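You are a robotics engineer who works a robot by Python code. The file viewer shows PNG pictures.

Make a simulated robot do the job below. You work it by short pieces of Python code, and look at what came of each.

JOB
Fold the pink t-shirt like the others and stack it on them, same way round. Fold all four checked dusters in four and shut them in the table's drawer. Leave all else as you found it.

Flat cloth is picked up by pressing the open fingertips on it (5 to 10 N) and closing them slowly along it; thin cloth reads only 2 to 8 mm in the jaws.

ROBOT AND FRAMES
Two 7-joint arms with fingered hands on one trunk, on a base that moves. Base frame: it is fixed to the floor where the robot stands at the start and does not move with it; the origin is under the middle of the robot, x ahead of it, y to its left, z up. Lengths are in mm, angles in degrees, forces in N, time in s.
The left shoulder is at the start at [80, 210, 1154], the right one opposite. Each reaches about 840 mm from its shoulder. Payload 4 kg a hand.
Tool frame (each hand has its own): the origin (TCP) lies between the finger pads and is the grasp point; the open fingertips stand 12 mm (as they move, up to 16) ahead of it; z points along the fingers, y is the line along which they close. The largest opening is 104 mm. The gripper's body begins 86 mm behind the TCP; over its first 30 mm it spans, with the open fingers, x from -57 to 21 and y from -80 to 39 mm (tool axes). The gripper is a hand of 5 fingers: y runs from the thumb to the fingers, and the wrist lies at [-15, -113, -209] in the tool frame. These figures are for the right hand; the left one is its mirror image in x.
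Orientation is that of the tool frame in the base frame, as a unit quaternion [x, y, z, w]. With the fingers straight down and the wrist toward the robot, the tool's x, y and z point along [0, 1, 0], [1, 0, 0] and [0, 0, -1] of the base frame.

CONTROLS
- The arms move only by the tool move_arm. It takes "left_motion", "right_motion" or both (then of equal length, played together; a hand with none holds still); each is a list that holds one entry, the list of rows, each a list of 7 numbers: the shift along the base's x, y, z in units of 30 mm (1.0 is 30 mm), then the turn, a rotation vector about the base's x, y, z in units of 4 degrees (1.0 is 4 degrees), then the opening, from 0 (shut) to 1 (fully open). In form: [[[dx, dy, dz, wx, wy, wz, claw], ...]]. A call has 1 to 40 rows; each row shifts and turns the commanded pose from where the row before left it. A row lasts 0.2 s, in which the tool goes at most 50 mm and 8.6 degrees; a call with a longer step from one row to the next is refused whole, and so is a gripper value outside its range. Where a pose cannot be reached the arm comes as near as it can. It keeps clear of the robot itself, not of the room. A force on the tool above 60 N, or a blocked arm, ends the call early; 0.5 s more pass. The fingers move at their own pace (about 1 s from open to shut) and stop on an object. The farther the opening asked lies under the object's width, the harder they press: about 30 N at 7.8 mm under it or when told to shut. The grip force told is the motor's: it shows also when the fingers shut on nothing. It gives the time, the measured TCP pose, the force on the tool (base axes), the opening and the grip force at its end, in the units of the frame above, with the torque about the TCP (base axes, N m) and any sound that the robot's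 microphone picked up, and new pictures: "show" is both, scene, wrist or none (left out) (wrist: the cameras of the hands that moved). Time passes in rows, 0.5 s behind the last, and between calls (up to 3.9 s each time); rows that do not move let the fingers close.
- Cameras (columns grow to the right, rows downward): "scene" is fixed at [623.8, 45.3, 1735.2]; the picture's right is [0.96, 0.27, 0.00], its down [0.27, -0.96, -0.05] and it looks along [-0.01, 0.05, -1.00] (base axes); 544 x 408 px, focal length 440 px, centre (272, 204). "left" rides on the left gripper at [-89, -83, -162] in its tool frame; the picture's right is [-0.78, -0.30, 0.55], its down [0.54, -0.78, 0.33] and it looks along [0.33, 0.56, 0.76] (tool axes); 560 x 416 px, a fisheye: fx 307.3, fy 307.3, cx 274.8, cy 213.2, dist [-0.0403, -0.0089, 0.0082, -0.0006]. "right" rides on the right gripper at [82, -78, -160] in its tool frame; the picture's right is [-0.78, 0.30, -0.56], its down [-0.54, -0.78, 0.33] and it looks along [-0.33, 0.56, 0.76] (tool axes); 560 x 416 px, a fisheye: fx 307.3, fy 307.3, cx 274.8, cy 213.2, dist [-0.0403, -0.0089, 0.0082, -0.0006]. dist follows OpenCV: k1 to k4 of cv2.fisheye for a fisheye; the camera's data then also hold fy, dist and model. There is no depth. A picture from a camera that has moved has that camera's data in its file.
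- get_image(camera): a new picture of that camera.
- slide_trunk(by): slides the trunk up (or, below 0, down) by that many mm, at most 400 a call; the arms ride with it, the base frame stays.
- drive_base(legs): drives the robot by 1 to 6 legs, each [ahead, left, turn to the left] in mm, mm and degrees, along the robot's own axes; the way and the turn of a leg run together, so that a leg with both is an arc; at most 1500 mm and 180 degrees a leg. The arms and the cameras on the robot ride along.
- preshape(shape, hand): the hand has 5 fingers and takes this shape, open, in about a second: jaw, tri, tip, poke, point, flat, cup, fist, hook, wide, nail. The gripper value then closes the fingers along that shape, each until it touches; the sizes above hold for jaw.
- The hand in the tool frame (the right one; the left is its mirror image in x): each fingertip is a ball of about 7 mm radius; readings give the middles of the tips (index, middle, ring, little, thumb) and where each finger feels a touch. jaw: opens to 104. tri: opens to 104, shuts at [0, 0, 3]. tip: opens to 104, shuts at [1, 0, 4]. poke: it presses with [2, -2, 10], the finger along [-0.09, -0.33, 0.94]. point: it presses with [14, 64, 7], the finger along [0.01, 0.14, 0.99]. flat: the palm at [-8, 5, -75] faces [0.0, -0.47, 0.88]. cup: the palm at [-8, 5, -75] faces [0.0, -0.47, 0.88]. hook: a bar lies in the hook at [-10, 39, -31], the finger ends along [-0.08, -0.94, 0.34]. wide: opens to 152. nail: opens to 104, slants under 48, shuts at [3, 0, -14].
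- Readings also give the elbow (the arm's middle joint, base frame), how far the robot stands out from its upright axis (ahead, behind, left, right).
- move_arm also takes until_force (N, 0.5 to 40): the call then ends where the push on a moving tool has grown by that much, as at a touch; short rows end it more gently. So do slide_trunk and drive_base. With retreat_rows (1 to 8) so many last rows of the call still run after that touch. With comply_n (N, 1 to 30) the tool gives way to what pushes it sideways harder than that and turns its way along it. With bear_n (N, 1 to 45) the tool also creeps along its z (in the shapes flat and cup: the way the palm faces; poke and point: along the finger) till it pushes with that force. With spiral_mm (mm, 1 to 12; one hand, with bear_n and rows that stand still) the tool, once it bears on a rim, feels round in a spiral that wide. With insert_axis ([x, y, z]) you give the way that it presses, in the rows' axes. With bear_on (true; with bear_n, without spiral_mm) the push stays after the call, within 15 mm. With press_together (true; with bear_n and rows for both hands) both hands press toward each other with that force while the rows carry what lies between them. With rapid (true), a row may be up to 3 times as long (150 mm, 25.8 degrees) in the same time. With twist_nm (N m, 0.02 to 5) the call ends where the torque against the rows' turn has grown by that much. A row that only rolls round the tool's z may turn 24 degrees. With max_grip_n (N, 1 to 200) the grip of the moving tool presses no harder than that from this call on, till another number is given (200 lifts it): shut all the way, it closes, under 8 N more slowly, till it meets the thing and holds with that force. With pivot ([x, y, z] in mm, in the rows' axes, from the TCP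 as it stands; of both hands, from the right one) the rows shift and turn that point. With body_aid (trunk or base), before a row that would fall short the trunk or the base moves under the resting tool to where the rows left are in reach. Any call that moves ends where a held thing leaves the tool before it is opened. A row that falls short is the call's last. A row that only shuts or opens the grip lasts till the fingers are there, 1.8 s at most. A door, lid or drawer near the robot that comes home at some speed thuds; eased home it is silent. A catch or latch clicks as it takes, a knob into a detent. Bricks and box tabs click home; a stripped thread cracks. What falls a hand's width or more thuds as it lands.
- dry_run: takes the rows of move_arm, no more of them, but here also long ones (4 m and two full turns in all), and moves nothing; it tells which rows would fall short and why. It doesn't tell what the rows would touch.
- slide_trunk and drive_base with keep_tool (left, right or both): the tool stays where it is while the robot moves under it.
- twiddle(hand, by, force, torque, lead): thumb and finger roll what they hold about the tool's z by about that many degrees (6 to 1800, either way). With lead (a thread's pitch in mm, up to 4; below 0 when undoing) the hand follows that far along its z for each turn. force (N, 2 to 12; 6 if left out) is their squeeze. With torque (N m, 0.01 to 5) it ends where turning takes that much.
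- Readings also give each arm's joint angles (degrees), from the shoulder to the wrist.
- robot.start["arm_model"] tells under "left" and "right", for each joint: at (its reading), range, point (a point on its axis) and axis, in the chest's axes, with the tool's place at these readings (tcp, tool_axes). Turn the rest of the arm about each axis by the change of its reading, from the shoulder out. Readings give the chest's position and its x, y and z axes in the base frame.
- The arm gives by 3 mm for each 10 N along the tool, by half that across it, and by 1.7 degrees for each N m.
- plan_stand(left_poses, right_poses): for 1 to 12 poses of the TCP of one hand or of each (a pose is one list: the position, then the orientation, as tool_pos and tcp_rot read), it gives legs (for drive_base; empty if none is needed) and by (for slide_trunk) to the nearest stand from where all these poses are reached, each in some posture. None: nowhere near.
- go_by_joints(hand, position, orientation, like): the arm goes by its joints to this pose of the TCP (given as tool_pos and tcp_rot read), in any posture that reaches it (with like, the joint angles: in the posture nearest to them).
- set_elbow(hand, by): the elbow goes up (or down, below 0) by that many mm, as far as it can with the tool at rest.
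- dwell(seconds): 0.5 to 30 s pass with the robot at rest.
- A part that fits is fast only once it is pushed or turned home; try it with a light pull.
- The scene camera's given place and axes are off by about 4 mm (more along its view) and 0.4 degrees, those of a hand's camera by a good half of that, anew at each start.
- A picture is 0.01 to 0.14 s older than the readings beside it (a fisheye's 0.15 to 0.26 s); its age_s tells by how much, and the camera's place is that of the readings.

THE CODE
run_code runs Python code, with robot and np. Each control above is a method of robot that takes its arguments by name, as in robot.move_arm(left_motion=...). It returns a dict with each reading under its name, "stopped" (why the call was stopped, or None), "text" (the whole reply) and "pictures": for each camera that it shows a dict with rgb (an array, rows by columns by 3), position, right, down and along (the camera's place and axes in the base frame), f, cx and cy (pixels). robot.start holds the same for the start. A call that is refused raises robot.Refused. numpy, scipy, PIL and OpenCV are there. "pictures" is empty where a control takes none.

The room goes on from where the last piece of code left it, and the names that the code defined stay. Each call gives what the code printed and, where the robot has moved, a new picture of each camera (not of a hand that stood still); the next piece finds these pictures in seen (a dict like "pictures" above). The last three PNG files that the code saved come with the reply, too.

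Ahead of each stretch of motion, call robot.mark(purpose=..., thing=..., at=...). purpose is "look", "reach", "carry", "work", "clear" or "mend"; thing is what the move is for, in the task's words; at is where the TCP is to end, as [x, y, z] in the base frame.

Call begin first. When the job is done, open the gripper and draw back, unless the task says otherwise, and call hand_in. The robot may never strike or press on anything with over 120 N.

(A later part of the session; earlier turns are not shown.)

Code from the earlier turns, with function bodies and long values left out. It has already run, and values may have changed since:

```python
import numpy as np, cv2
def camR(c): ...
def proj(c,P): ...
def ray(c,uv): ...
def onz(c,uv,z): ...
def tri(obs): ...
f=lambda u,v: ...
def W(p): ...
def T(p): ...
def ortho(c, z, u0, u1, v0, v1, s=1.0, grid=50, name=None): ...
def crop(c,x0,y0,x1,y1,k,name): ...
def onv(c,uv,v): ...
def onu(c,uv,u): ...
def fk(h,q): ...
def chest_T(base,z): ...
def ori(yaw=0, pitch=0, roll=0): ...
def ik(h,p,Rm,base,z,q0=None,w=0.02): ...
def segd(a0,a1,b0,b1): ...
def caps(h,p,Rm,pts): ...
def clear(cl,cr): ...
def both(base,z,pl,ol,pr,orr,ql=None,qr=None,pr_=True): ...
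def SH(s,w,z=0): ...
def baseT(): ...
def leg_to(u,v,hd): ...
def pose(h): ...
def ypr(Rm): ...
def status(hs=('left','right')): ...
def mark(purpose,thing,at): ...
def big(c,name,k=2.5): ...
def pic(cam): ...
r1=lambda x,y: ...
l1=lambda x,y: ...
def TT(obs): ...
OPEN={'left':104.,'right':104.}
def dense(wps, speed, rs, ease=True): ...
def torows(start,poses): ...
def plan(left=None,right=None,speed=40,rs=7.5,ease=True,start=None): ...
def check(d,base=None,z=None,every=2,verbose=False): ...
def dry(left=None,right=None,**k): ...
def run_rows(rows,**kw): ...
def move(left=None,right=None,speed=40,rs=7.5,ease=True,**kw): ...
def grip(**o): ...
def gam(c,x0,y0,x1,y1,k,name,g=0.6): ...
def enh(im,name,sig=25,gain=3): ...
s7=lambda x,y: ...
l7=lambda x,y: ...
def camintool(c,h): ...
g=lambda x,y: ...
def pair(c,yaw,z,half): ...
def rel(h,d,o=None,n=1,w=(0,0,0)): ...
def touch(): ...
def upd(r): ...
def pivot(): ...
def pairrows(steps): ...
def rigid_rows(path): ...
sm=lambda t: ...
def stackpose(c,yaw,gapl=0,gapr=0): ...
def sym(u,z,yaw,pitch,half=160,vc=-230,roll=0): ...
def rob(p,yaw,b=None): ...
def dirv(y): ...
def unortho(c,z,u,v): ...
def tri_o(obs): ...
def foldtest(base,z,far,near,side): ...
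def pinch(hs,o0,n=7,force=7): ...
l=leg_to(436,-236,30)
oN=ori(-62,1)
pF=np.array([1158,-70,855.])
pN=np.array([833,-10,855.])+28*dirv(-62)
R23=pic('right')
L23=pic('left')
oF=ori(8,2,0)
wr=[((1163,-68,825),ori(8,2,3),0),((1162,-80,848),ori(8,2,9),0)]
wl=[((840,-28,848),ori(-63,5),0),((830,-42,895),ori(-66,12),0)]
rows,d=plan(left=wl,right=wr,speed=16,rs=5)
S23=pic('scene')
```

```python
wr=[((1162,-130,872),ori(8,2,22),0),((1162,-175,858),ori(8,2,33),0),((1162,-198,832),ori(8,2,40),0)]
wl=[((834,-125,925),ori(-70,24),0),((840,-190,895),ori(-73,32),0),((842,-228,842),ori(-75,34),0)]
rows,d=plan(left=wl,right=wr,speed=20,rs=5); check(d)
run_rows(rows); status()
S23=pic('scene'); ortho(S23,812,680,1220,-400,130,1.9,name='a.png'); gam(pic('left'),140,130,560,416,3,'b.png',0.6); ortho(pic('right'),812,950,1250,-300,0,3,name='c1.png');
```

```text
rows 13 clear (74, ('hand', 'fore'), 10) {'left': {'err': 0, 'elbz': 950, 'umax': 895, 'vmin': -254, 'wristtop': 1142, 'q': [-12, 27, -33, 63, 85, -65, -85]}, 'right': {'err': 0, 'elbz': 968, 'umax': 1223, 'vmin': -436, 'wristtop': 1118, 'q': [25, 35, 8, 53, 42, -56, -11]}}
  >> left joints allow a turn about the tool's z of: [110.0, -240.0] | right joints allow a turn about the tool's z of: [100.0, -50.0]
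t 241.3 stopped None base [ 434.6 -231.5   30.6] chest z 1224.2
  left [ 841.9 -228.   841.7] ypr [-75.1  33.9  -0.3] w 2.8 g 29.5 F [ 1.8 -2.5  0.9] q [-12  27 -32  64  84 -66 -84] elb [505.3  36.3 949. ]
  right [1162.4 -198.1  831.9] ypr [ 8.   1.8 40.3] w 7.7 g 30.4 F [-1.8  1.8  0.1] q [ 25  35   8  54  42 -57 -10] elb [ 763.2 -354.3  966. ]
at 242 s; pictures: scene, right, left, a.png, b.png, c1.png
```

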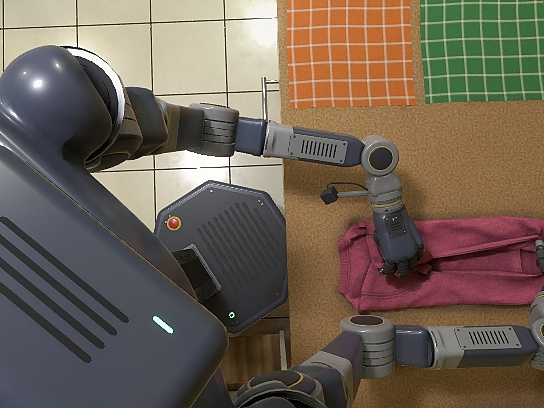

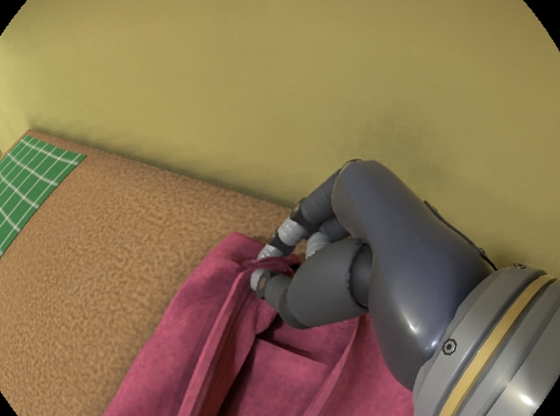

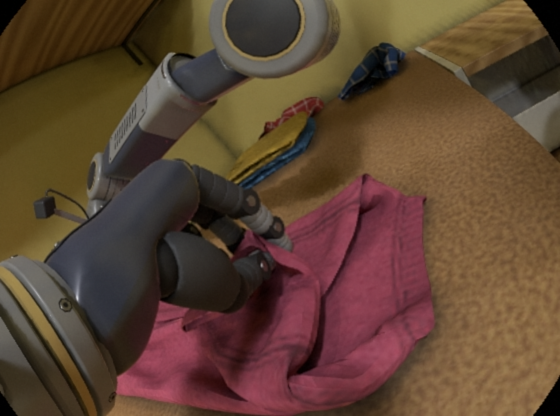

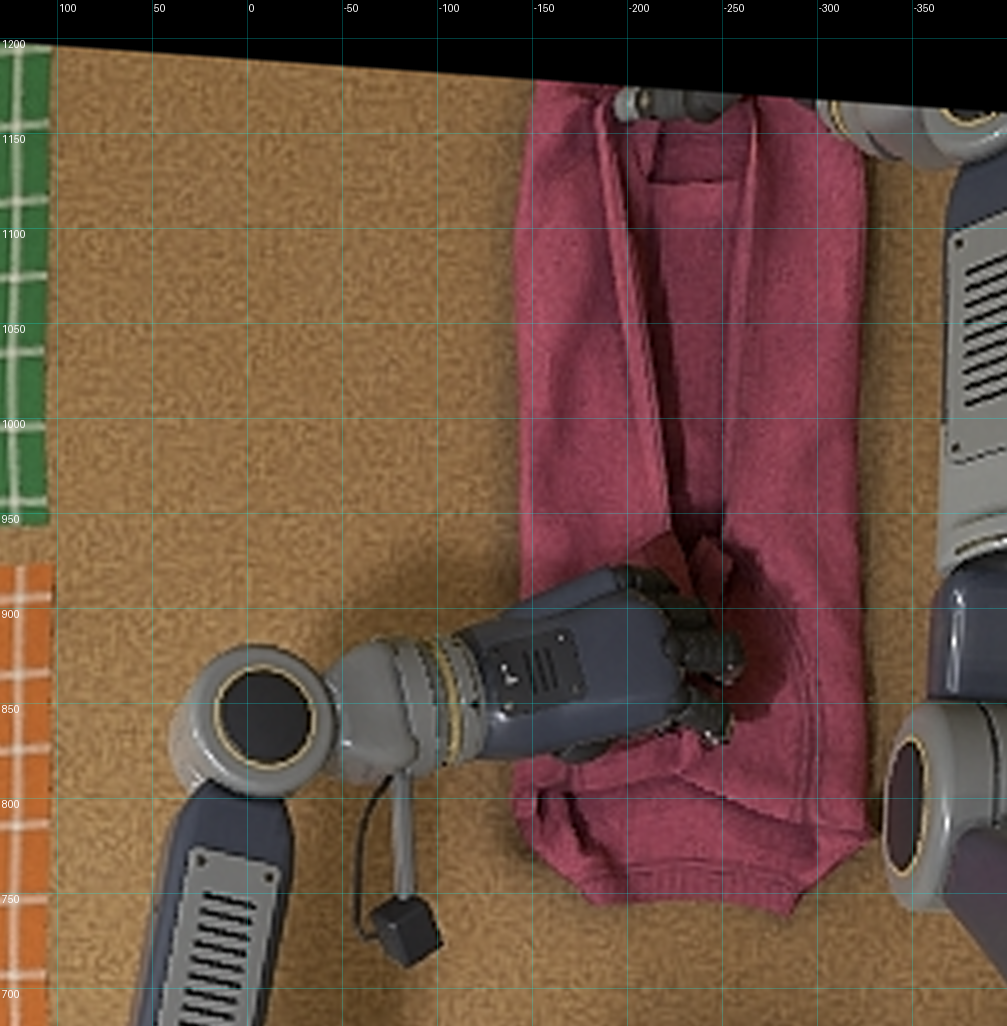

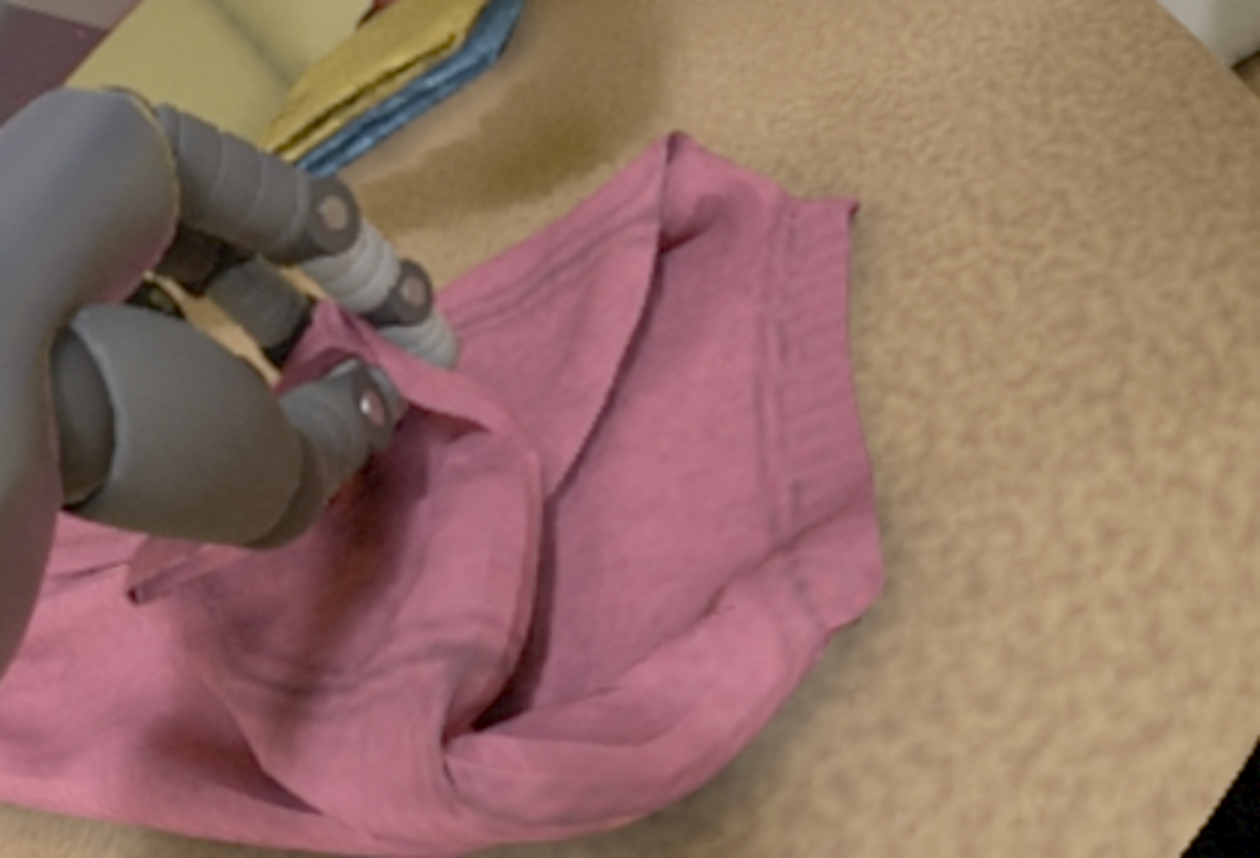

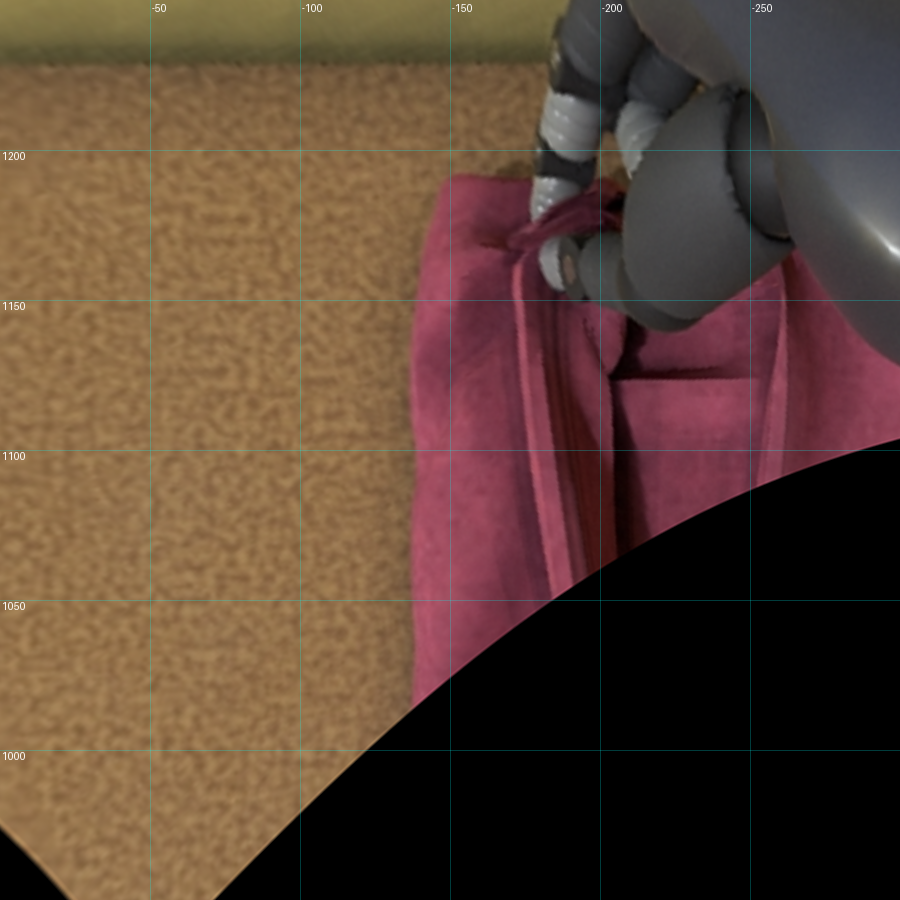

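```python
move(right=[((1162,-198,825),None,0)],left=[((842,-230,832),ori(-75,26),0)],speed=6)
mark('clear','pink t-shirt',(760,-20,925))
grip(right=[18,36],left=[18,30])
nb=np.array([395,-233,0.])
def ride(p,yaw,nb):
    b=baseT(); Rn,cn=chest_T(nb,0); loc=Rn.T@(np.array(p,float)-cn); return rob(loc,yaw-nb[2],b)
pl,yl=ride((775,-140,920),-45,nb); pr,yr=ride((800,-330,920),45,nb); print(pl,yl,pr,yr)
wr=[((1161,-214,838),None,36),((1150,-232,885),ori(12,4,30),44),((1000,-200,930),ori(45,4,12),50),(pr,ori(yr),50)]
wl=[((848,-258,834),None,30),((848,-262,880),ori(-72,20),40),((800,-110,925),ori(-45,8),44),(pl,ori(yl),44)]
rows,d=plan(left=wl,right=wr,speed=[12,22,40,40]); check(d)
```

```text
>> left joints allow a turn about the tool's z of: [110.0, -240.0] | right joints allow a turn about the tool's z of: [100.0, -50.0]
  >> left joints allow a turn about the tool's z of: [110.0, -240.0] | right joints allow a turn about the tool's z of: [100.0, -50.0]
[714.4  41.9 920. ] -14.400000000000002 [ 832.6 -108.9  920. ] 75.6
rows 16 clear (36, ('hand', 'fore'), 4) {'left': {'err': 0, 'elbz': 925, 'umax': 904, 'vmin': -291, 'wristtop': 1189, 'q': [15, 7, -23, 123, 24, -97, -27]}, 'right': {'err': 0, 'elbz': 927, 'umax': 1223, 'vmin': -436, 'wristtop': 1190, 'q': [13, 12, -20, 118, 26, -97, -27]}}
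at 249 s; pictures: scene, right, left
```

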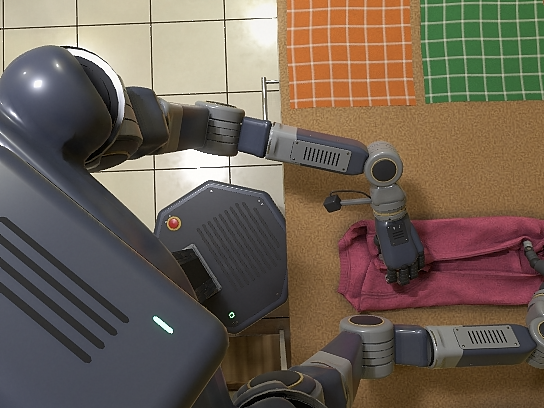

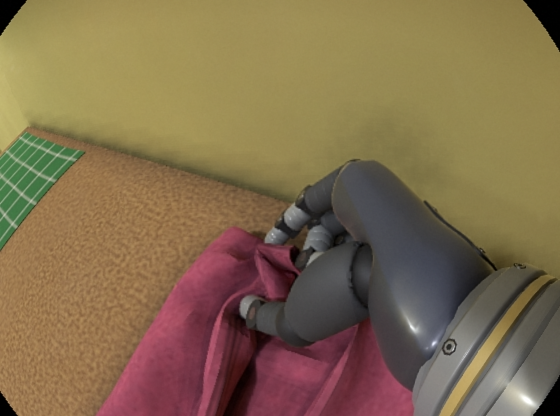

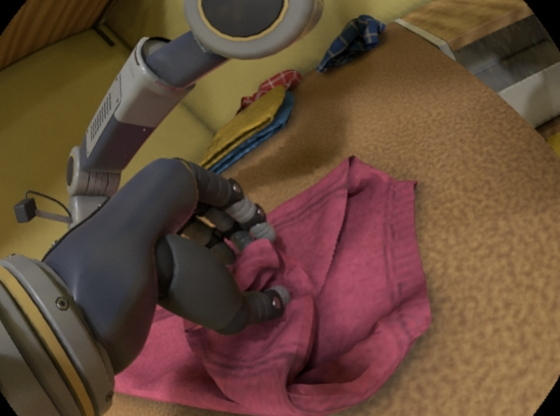

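```python
run_rows(rows)
upd(robot.preshape(shape='jaw',hand='right')); OPEN['right']=104
mark('reach','pink t-shirt',(765,-178,813))
l=leg_to(*nb); print(l)
r=upd(robot.drive_base(legs=[l])); status()
S24=pic('scene'); ortho(S24,812,680,1220,-450,-20,2,name='a.png')
R24=pic('right'); L24=pic('left'); ortho(R24,812,680,1240,-450,-20,2,name='b.png'); ortho(L24,812,680,1240,-450,-20,2,name='c1.png');
```

```text
>> left joints allow a turn about the tool's z of: [210.0, -80.0] | right joints allow a turn about the tool's z of: [80.0, -200.0]
[-39.06481776965495, 9.161935465915356, -30.599999999999998]
t 256.1 stopped None base [ 390.4 -235.3    0.2] chest z 1224.8
  left [ 776.1 -138.3  919.8] ypr [-44.9   0.    0.3] w 42.6 g 0.0 F [-1.8 -3.2 -0.4] q [ 20   7 -28 123  24 -97 -27] elb [487.8  -8.4 925. ]
  right [ 801.  -329.6  919.5] ypr [45.2 -0.1 -0.2] w 98.1 g 0.0 F [-0.4 -0.5 -1. ] q [ 13  11 -20 118  25 -97 -28] elb [ 510.4 -458.   927. ]
at 256 s; pictures: scene, right, left, a.png, b.png, c1.png
```

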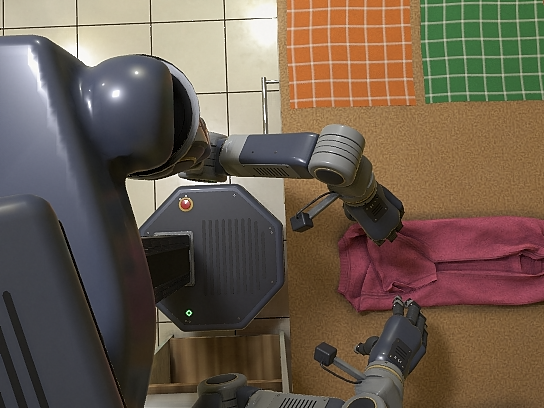

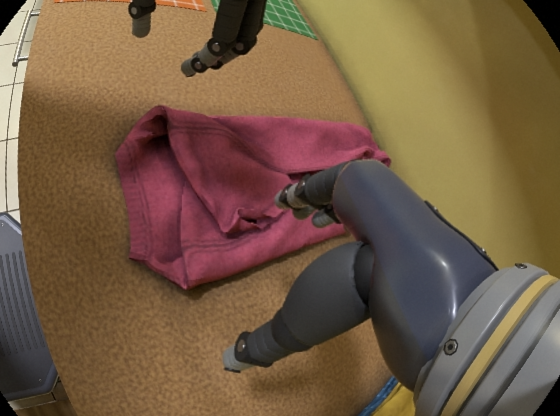

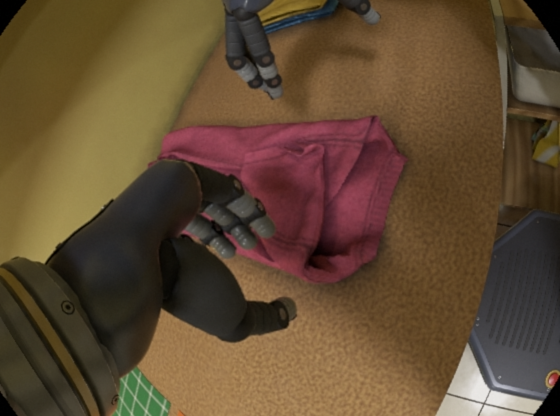

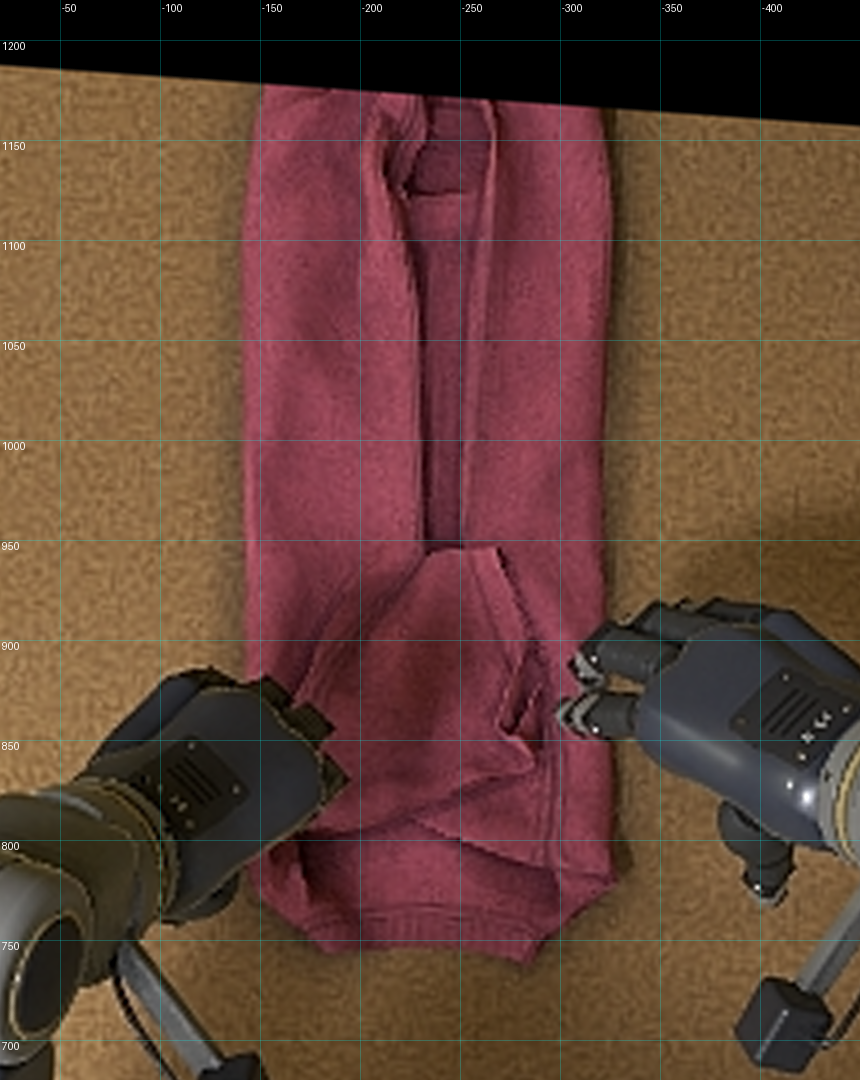

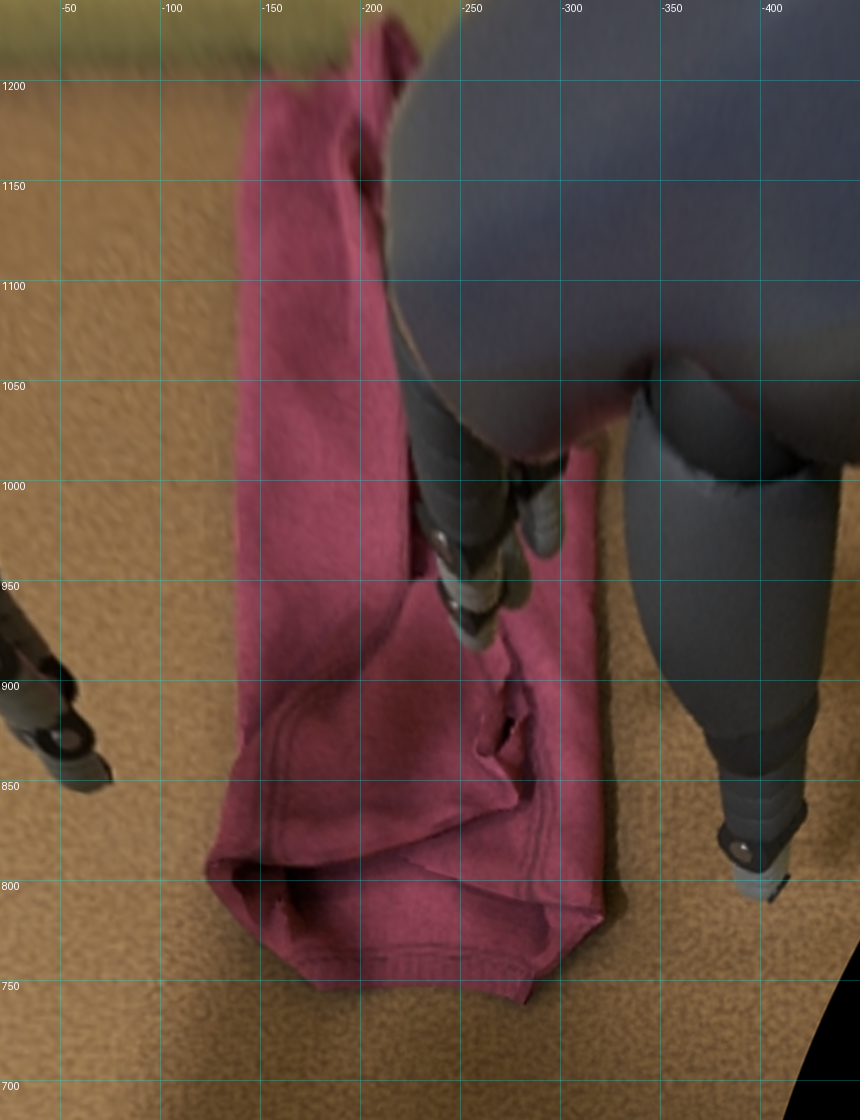

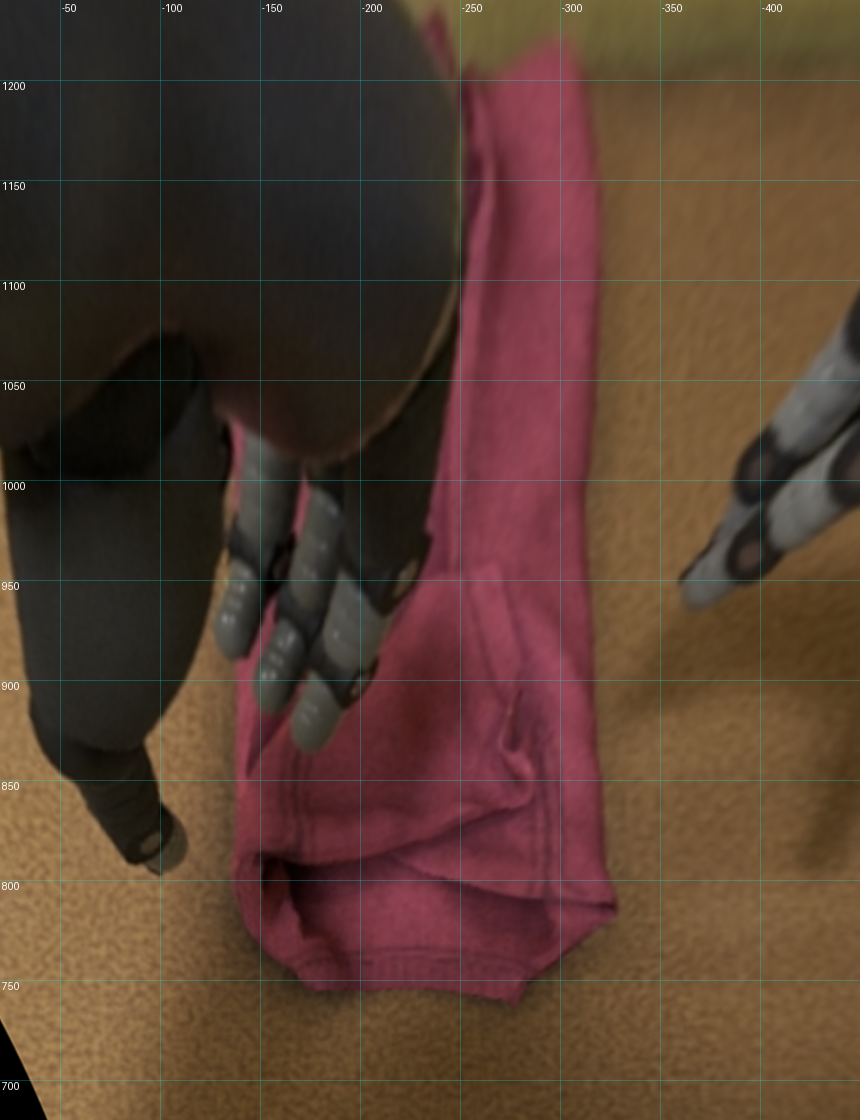

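```python
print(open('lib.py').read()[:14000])
status()
sc=pic('scene')
ortho(sc,803,600,1240,-520,120,1.5,grid=50,name='o1.png')
from PIL import Image
Image.fromarray(pic('left')['rgb']).save('l.png'); Image.fromarray(pic('right')['rgb']).save('r.png')
```

```text
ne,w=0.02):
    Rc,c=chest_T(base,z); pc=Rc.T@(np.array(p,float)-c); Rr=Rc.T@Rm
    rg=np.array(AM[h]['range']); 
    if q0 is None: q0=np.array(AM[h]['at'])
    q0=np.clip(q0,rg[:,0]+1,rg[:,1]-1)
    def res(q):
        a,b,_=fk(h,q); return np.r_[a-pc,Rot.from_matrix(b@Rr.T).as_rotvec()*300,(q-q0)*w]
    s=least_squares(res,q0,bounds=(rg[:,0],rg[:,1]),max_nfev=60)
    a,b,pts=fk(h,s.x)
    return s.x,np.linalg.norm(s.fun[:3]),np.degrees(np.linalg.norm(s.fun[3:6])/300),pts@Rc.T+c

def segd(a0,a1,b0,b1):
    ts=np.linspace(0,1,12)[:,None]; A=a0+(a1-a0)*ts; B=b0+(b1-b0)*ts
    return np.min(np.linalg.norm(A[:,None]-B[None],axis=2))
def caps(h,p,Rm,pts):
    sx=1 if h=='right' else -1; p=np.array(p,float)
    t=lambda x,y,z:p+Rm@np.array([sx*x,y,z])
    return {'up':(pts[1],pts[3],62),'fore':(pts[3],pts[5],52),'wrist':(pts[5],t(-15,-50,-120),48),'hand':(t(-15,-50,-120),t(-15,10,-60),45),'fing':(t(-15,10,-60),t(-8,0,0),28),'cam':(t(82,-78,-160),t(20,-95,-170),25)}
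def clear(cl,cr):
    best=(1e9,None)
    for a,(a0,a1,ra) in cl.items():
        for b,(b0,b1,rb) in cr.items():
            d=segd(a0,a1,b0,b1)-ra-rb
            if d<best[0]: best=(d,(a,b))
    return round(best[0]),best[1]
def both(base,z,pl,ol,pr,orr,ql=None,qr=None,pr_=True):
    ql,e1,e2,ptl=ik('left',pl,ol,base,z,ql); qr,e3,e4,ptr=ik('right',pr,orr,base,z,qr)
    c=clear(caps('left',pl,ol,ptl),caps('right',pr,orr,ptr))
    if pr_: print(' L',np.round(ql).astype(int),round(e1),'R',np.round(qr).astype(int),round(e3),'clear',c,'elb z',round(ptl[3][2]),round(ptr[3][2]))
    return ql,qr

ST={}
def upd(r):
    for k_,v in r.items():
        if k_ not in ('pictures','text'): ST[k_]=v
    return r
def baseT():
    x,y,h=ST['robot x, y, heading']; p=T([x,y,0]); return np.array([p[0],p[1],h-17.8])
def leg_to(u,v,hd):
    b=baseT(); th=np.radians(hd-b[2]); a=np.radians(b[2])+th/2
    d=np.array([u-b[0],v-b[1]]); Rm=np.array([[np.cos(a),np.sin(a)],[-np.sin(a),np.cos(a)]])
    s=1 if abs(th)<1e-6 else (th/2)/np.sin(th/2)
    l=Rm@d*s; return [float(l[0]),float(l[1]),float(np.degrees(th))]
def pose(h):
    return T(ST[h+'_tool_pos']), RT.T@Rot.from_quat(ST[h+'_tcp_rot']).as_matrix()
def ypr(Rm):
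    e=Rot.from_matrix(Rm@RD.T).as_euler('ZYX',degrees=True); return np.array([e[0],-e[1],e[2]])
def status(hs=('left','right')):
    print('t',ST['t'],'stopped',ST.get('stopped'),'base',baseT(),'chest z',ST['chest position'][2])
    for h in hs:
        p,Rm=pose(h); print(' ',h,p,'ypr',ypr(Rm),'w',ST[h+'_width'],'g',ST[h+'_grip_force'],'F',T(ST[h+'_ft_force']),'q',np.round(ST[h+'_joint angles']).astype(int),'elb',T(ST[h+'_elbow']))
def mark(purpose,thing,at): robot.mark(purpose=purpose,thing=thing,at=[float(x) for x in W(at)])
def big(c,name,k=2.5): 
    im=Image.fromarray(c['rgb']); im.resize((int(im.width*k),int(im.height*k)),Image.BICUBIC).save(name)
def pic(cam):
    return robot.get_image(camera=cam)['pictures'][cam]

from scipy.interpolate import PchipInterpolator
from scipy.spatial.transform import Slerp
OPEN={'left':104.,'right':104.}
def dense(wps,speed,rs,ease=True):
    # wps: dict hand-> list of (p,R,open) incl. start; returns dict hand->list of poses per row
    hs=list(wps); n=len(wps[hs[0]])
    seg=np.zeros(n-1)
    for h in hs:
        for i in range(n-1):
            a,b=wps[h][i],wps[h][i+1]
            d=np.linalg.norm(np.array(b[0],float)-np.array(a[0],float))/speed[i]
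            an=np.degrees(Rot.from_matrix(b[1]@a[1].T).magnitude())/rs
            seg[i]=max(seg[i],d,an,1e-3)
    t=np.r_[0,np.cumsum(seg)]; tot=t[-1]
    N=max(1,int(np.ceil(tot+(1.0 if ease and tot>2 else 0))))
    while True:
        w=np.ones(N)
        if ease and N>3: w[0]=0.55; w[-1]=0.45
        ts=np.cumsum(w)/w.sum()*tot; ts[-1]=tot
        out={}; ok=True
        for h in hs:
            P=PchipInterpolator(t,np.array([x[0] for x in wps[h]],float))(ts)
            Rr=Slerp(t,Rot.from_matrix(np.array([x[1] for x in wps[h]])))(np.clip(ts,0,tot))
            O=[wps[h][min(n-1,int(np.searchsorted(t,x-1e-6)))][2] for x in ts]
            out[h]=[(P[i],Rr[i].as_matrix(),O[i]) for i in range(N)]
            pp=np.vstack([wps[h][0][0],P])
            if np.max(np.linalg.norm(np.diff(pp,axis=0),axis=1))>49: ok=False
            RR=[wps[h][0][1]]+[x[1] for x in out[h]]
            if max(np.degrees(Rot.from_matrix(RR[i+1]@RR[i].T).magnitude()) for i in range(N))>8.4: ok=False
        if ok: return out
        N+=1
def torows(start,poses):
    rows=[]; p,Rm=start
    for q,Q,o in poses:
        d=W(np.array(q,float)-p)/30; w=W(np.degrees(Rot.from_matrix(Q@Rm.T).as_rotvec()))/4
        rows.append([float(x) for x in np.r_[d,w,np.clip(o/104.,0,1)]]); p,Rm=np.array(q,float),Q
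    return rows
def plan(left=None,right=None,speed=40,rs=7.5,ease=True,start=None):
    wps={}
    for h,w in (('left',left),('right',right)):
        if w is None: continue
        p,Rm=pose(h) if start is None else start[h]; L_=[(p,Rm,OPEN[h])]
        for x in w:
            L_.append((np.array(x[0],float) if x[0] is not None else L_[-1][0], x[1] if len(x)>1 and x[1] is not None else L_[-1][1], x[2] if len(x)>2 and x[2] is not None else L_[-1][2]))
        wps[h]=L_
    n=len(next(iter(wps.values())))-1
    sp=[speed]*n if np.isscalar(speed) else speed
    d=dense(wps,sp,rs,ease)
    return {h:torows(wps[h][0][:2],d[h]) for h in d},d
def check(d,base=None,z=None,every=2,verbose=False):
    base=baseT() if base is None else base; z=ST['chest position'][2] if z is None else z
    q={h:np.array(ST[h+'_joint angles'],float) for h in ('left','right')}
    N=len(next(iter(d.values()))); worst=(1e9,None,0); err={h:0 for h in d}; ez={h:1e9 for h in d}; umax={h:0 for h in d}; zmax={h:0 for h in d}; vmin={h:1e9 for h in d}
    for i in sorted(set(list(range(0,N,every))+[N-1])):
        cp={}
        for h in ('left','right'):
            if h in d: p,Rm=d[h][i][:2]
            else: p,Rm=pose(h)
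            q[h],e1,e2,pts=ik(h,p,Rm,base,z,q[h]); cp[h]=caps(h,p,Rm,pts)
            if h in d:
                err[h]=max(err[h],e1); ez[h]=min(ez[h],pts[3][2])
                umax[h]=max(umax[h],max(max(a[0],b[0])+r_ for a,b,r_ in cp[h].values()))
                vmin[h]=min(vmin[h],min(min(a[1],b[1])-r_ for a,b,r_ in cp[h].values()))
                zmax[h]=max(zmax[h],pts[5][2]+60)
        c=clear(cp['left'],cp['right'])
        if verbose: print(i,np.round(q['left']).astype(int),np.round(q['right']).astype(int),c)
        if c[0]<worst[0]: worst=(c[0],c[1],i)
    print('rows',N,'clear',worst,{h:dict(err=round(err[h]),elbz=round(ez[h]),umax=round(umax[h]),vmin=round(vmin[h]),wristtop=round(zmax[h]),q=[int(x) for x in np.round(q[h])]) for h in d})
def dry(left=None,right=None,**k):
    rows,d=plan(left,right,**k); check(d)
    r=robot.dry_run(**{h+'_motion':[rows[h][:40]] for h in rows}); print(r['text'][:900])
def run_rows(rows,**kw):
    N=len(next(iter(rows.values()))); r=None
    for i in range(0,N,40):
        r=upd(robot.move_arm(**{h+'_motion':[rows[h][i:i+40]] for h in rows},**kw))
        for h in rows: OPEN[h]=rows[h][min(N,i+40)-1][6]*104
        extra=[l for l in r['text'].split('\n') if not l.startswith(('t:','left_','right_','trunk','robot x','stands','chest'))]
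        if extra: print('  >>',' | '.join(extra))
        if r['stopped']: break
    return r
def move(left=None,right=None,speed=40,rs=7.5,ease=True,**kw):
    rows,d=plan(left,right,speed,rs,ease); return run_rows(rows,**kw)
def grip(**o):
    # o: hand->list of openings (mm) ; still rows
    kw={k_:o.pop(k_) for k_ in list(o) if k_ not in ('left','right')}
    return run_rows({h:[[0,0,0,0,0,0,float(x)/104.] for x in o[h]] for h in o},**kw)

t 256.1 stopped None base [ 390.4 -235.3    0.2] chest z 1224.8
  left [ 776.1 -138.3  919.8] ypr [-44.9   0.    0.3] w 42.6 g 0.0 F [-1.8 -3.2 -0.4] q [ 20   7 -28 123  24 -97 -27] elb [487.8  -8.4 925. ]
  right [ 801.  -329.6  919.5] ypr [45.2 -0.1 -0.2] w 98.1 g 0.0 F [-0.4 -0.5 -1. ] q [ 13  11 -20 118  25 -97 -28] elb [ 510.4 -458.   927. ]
at 256 s; pictures: o1.png, l.png, r.png
```

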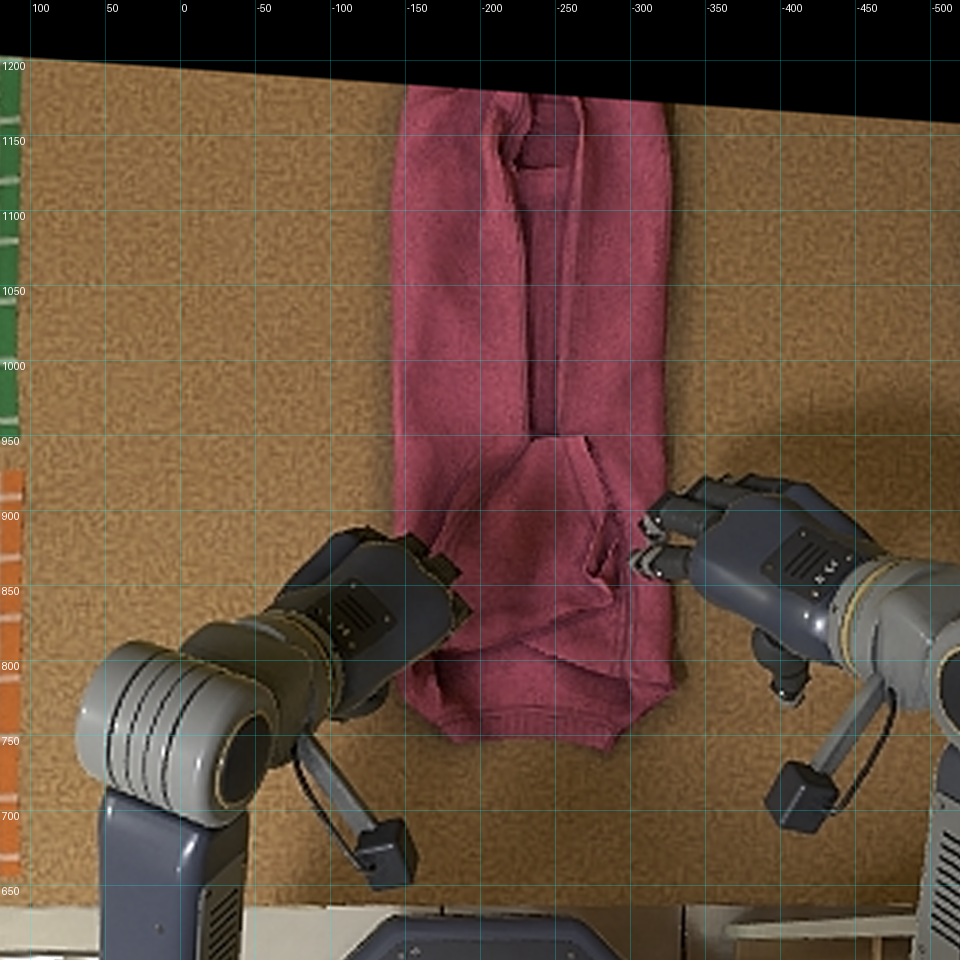

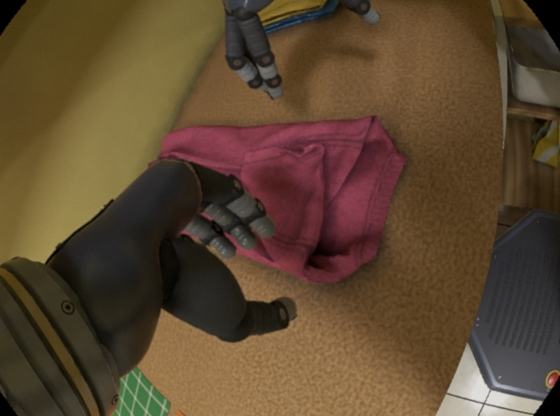

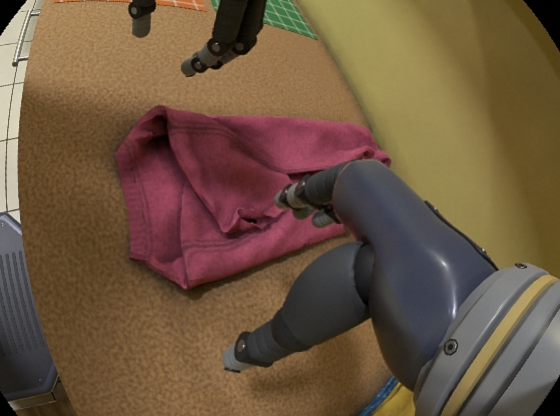

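```python
s_=open('lib.py').read()
print(len(s_)); 
import inspect
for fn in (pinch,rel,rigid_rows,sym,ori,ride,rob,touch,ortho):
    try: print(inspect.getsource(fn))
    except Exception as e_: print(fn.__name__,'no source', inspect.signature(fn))
print(s_[:5200])
cl_=pic('left'); cr_=pic('right')
ortho(cl_,806,700,1240,-400,-60,2,grid=50,name='o1.png')
ortho(cr_,806,700,1240,-400,-60,2,grid=50,name='o2.png')
```

```text
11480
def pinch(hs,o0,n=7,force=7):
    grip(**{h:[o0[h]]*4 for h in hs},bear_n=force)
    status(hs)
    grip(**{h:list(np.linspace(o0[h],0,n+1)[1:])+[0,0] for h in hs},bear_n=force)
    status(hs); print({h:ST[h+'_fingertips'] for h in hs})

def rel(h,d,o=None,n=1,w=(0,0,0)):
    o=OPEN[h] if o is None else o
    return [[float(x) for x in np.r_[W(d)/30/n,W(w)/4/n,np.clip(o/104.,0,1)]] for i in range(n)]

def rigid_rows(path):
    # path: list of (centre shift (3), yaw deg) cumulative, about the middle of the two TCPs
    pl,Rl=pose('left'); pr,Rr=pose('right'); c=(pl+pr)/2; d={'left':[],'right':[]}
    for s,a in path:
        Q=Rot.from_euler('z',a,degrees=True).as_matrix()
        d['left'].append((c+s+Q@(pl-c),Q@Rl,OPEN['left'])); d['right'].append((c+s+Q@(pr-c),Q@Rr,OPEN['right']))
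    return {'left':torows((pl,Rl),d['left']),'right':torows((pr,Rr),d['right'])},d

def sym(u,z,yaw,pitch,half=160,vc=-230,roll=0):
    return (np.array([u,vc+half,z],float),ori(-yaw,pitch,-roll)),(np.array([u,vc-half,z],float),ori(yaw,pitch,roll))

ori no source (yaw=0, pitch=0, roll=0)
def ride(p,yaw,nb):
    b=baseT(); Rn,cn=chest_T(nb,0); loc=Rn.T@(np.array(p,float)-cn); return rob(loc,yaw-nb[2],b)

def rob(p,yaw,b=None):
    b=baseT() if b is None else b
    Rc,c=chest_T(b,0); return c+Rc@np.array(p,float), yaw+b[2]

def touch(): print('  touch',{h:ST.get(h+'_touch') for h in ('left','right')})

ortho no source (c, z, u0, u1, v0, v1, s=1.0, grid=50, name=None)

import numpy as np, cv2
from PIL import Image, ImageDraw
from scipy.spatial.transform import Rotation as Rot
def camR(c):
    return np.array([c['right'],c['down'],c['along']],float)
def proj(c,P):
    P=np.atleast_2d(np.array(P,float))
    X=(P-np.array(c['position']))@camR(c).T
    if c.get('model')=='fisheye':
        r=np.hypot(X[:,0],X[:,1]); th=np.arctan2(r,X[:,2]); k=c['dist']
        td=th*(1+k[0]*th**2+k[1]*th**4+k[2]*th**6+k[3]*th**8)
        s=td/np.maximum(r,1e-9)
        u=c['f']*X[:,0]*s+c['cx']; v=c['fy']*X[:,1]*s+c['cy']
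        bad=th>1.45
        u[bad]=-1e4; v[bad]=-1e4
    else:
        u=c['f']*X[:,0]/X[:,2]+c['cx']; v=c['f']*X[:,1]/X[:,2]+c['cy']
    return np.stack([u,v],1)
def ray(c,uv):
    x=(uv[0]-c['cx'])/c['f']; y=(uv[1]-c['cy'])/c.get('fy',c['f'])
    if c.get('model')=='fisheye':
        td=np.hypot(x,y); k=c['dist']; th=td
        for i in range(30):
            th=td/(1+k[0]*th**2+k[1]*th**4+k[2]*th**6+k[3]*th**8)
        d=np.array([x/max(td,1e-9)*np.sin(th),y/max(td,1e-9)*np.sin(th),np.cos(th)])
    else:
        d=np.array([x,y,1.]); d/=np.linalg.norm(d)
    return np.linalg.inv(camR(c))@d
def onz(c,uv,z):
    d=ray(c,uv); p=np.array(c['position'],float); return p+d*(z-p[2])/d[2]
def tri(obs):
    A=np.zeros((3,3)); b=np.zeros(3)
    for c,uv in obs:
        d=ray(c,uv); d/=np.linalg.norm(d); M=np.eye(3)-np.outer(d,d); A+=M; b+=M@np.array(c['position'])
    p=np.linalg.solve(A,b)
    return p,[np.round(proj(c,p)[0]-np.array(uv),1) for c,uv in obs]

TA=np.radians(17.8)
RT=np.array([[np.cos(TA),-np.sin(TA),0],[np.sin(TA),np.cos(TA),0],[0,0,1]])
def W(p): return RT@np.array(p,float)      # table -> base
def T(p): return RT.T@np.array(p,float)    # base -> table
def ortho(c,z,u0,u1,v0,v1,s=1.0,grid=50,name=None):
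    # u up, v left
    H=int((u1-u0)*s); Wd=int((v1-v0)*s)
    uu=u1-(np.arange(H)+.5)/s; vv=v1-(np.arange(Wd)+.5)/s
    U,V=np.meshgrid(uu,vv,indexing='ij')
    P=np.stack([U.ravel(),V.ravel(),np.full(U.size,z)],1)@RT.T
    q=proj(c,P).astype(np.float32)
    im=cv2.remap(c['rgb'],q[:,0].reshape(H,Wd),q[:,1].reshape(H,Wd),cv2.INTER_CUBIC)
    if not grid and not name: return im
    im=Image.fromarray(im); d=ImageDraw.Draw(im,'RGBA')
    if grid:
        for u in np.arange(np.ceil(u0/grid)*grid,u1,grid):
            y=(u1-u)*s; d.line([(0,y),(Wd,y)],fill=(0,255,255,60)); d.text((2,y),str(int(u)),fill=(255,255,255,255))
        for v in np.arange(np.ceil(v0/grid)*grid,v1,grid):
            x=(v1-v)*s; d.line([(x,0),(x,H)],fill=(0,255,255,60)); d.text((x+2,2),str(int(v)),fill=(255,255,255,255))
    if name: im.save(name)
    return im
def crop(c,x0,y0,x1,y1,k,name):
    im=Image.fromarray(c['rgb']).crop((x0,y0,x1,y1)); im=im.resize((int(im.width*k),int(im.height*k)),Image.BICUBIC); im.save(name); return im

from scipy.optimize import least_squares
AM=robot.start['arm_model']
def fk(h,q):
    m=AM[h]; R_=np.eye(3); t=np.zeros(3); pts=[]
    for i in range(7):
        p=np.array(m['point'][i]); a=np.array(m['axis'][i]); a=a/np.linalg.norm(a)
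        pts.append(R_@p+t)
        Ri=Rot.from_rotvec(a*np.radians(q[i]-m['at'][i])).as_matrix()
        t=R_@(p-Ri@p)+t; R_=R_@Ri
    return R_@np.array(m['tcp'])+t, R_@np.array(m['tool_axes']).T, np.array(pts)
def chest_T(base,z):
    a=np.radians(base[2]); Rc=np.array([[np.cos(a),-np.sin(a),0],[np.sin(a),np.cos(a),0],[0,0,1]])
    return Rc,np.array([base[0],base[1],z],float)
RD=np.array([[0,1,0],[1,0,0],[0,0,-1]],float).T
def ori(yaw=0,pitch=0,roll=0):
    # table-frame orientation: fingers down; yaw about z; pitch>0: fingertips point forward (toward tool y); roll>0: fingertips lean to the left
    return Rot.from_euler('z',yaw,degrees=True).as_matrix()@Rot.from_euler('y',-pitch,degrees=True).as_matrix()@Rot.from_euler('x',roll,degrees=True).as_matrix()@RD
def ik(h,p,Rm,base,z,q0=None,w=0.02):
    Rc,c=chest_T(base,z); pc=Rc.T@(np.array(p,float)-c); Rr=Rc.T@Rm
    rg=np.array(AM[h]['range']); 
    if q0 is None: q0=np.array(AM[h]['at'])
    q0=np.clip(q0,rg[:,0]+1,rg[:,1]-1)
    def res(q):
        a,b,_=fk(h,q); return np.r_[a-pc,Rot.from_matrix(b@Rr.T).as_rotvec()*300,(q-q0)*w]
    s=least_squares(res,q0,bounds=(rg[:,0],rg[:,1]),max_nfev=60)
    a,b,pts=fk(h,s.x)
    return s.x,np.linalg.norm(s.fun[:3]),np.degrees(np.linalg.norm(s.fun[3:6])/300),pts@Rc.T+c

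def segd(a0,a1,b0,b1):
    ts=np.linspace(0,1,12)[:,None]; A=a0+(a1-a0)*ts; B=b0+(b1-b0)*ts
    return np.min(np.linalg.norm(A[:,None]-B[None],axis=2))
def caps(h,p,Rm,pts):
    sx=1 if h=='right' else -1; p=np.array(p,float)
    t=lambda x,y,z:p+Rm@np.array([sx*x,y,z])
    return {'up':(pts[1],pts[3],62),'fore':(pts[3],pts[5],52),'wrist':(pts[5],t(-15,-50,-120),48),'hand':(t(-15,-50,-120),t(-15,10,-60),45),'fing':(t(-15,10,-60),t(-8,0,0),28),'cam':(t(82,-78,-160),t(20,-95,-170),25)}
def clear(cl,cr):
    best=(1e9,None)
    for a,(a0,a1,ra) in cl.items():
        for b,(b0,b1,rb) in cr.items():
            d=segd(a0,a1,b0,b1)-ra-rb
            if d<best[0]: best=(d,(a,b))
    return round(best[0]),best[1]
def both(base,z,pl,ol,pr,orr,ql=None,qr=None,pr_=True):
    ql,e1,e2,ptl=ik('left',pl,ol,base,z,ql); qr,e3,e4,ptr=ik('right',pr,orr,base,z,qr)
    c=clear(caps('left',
at 256 s; pictures: o1.png, o2.png
```

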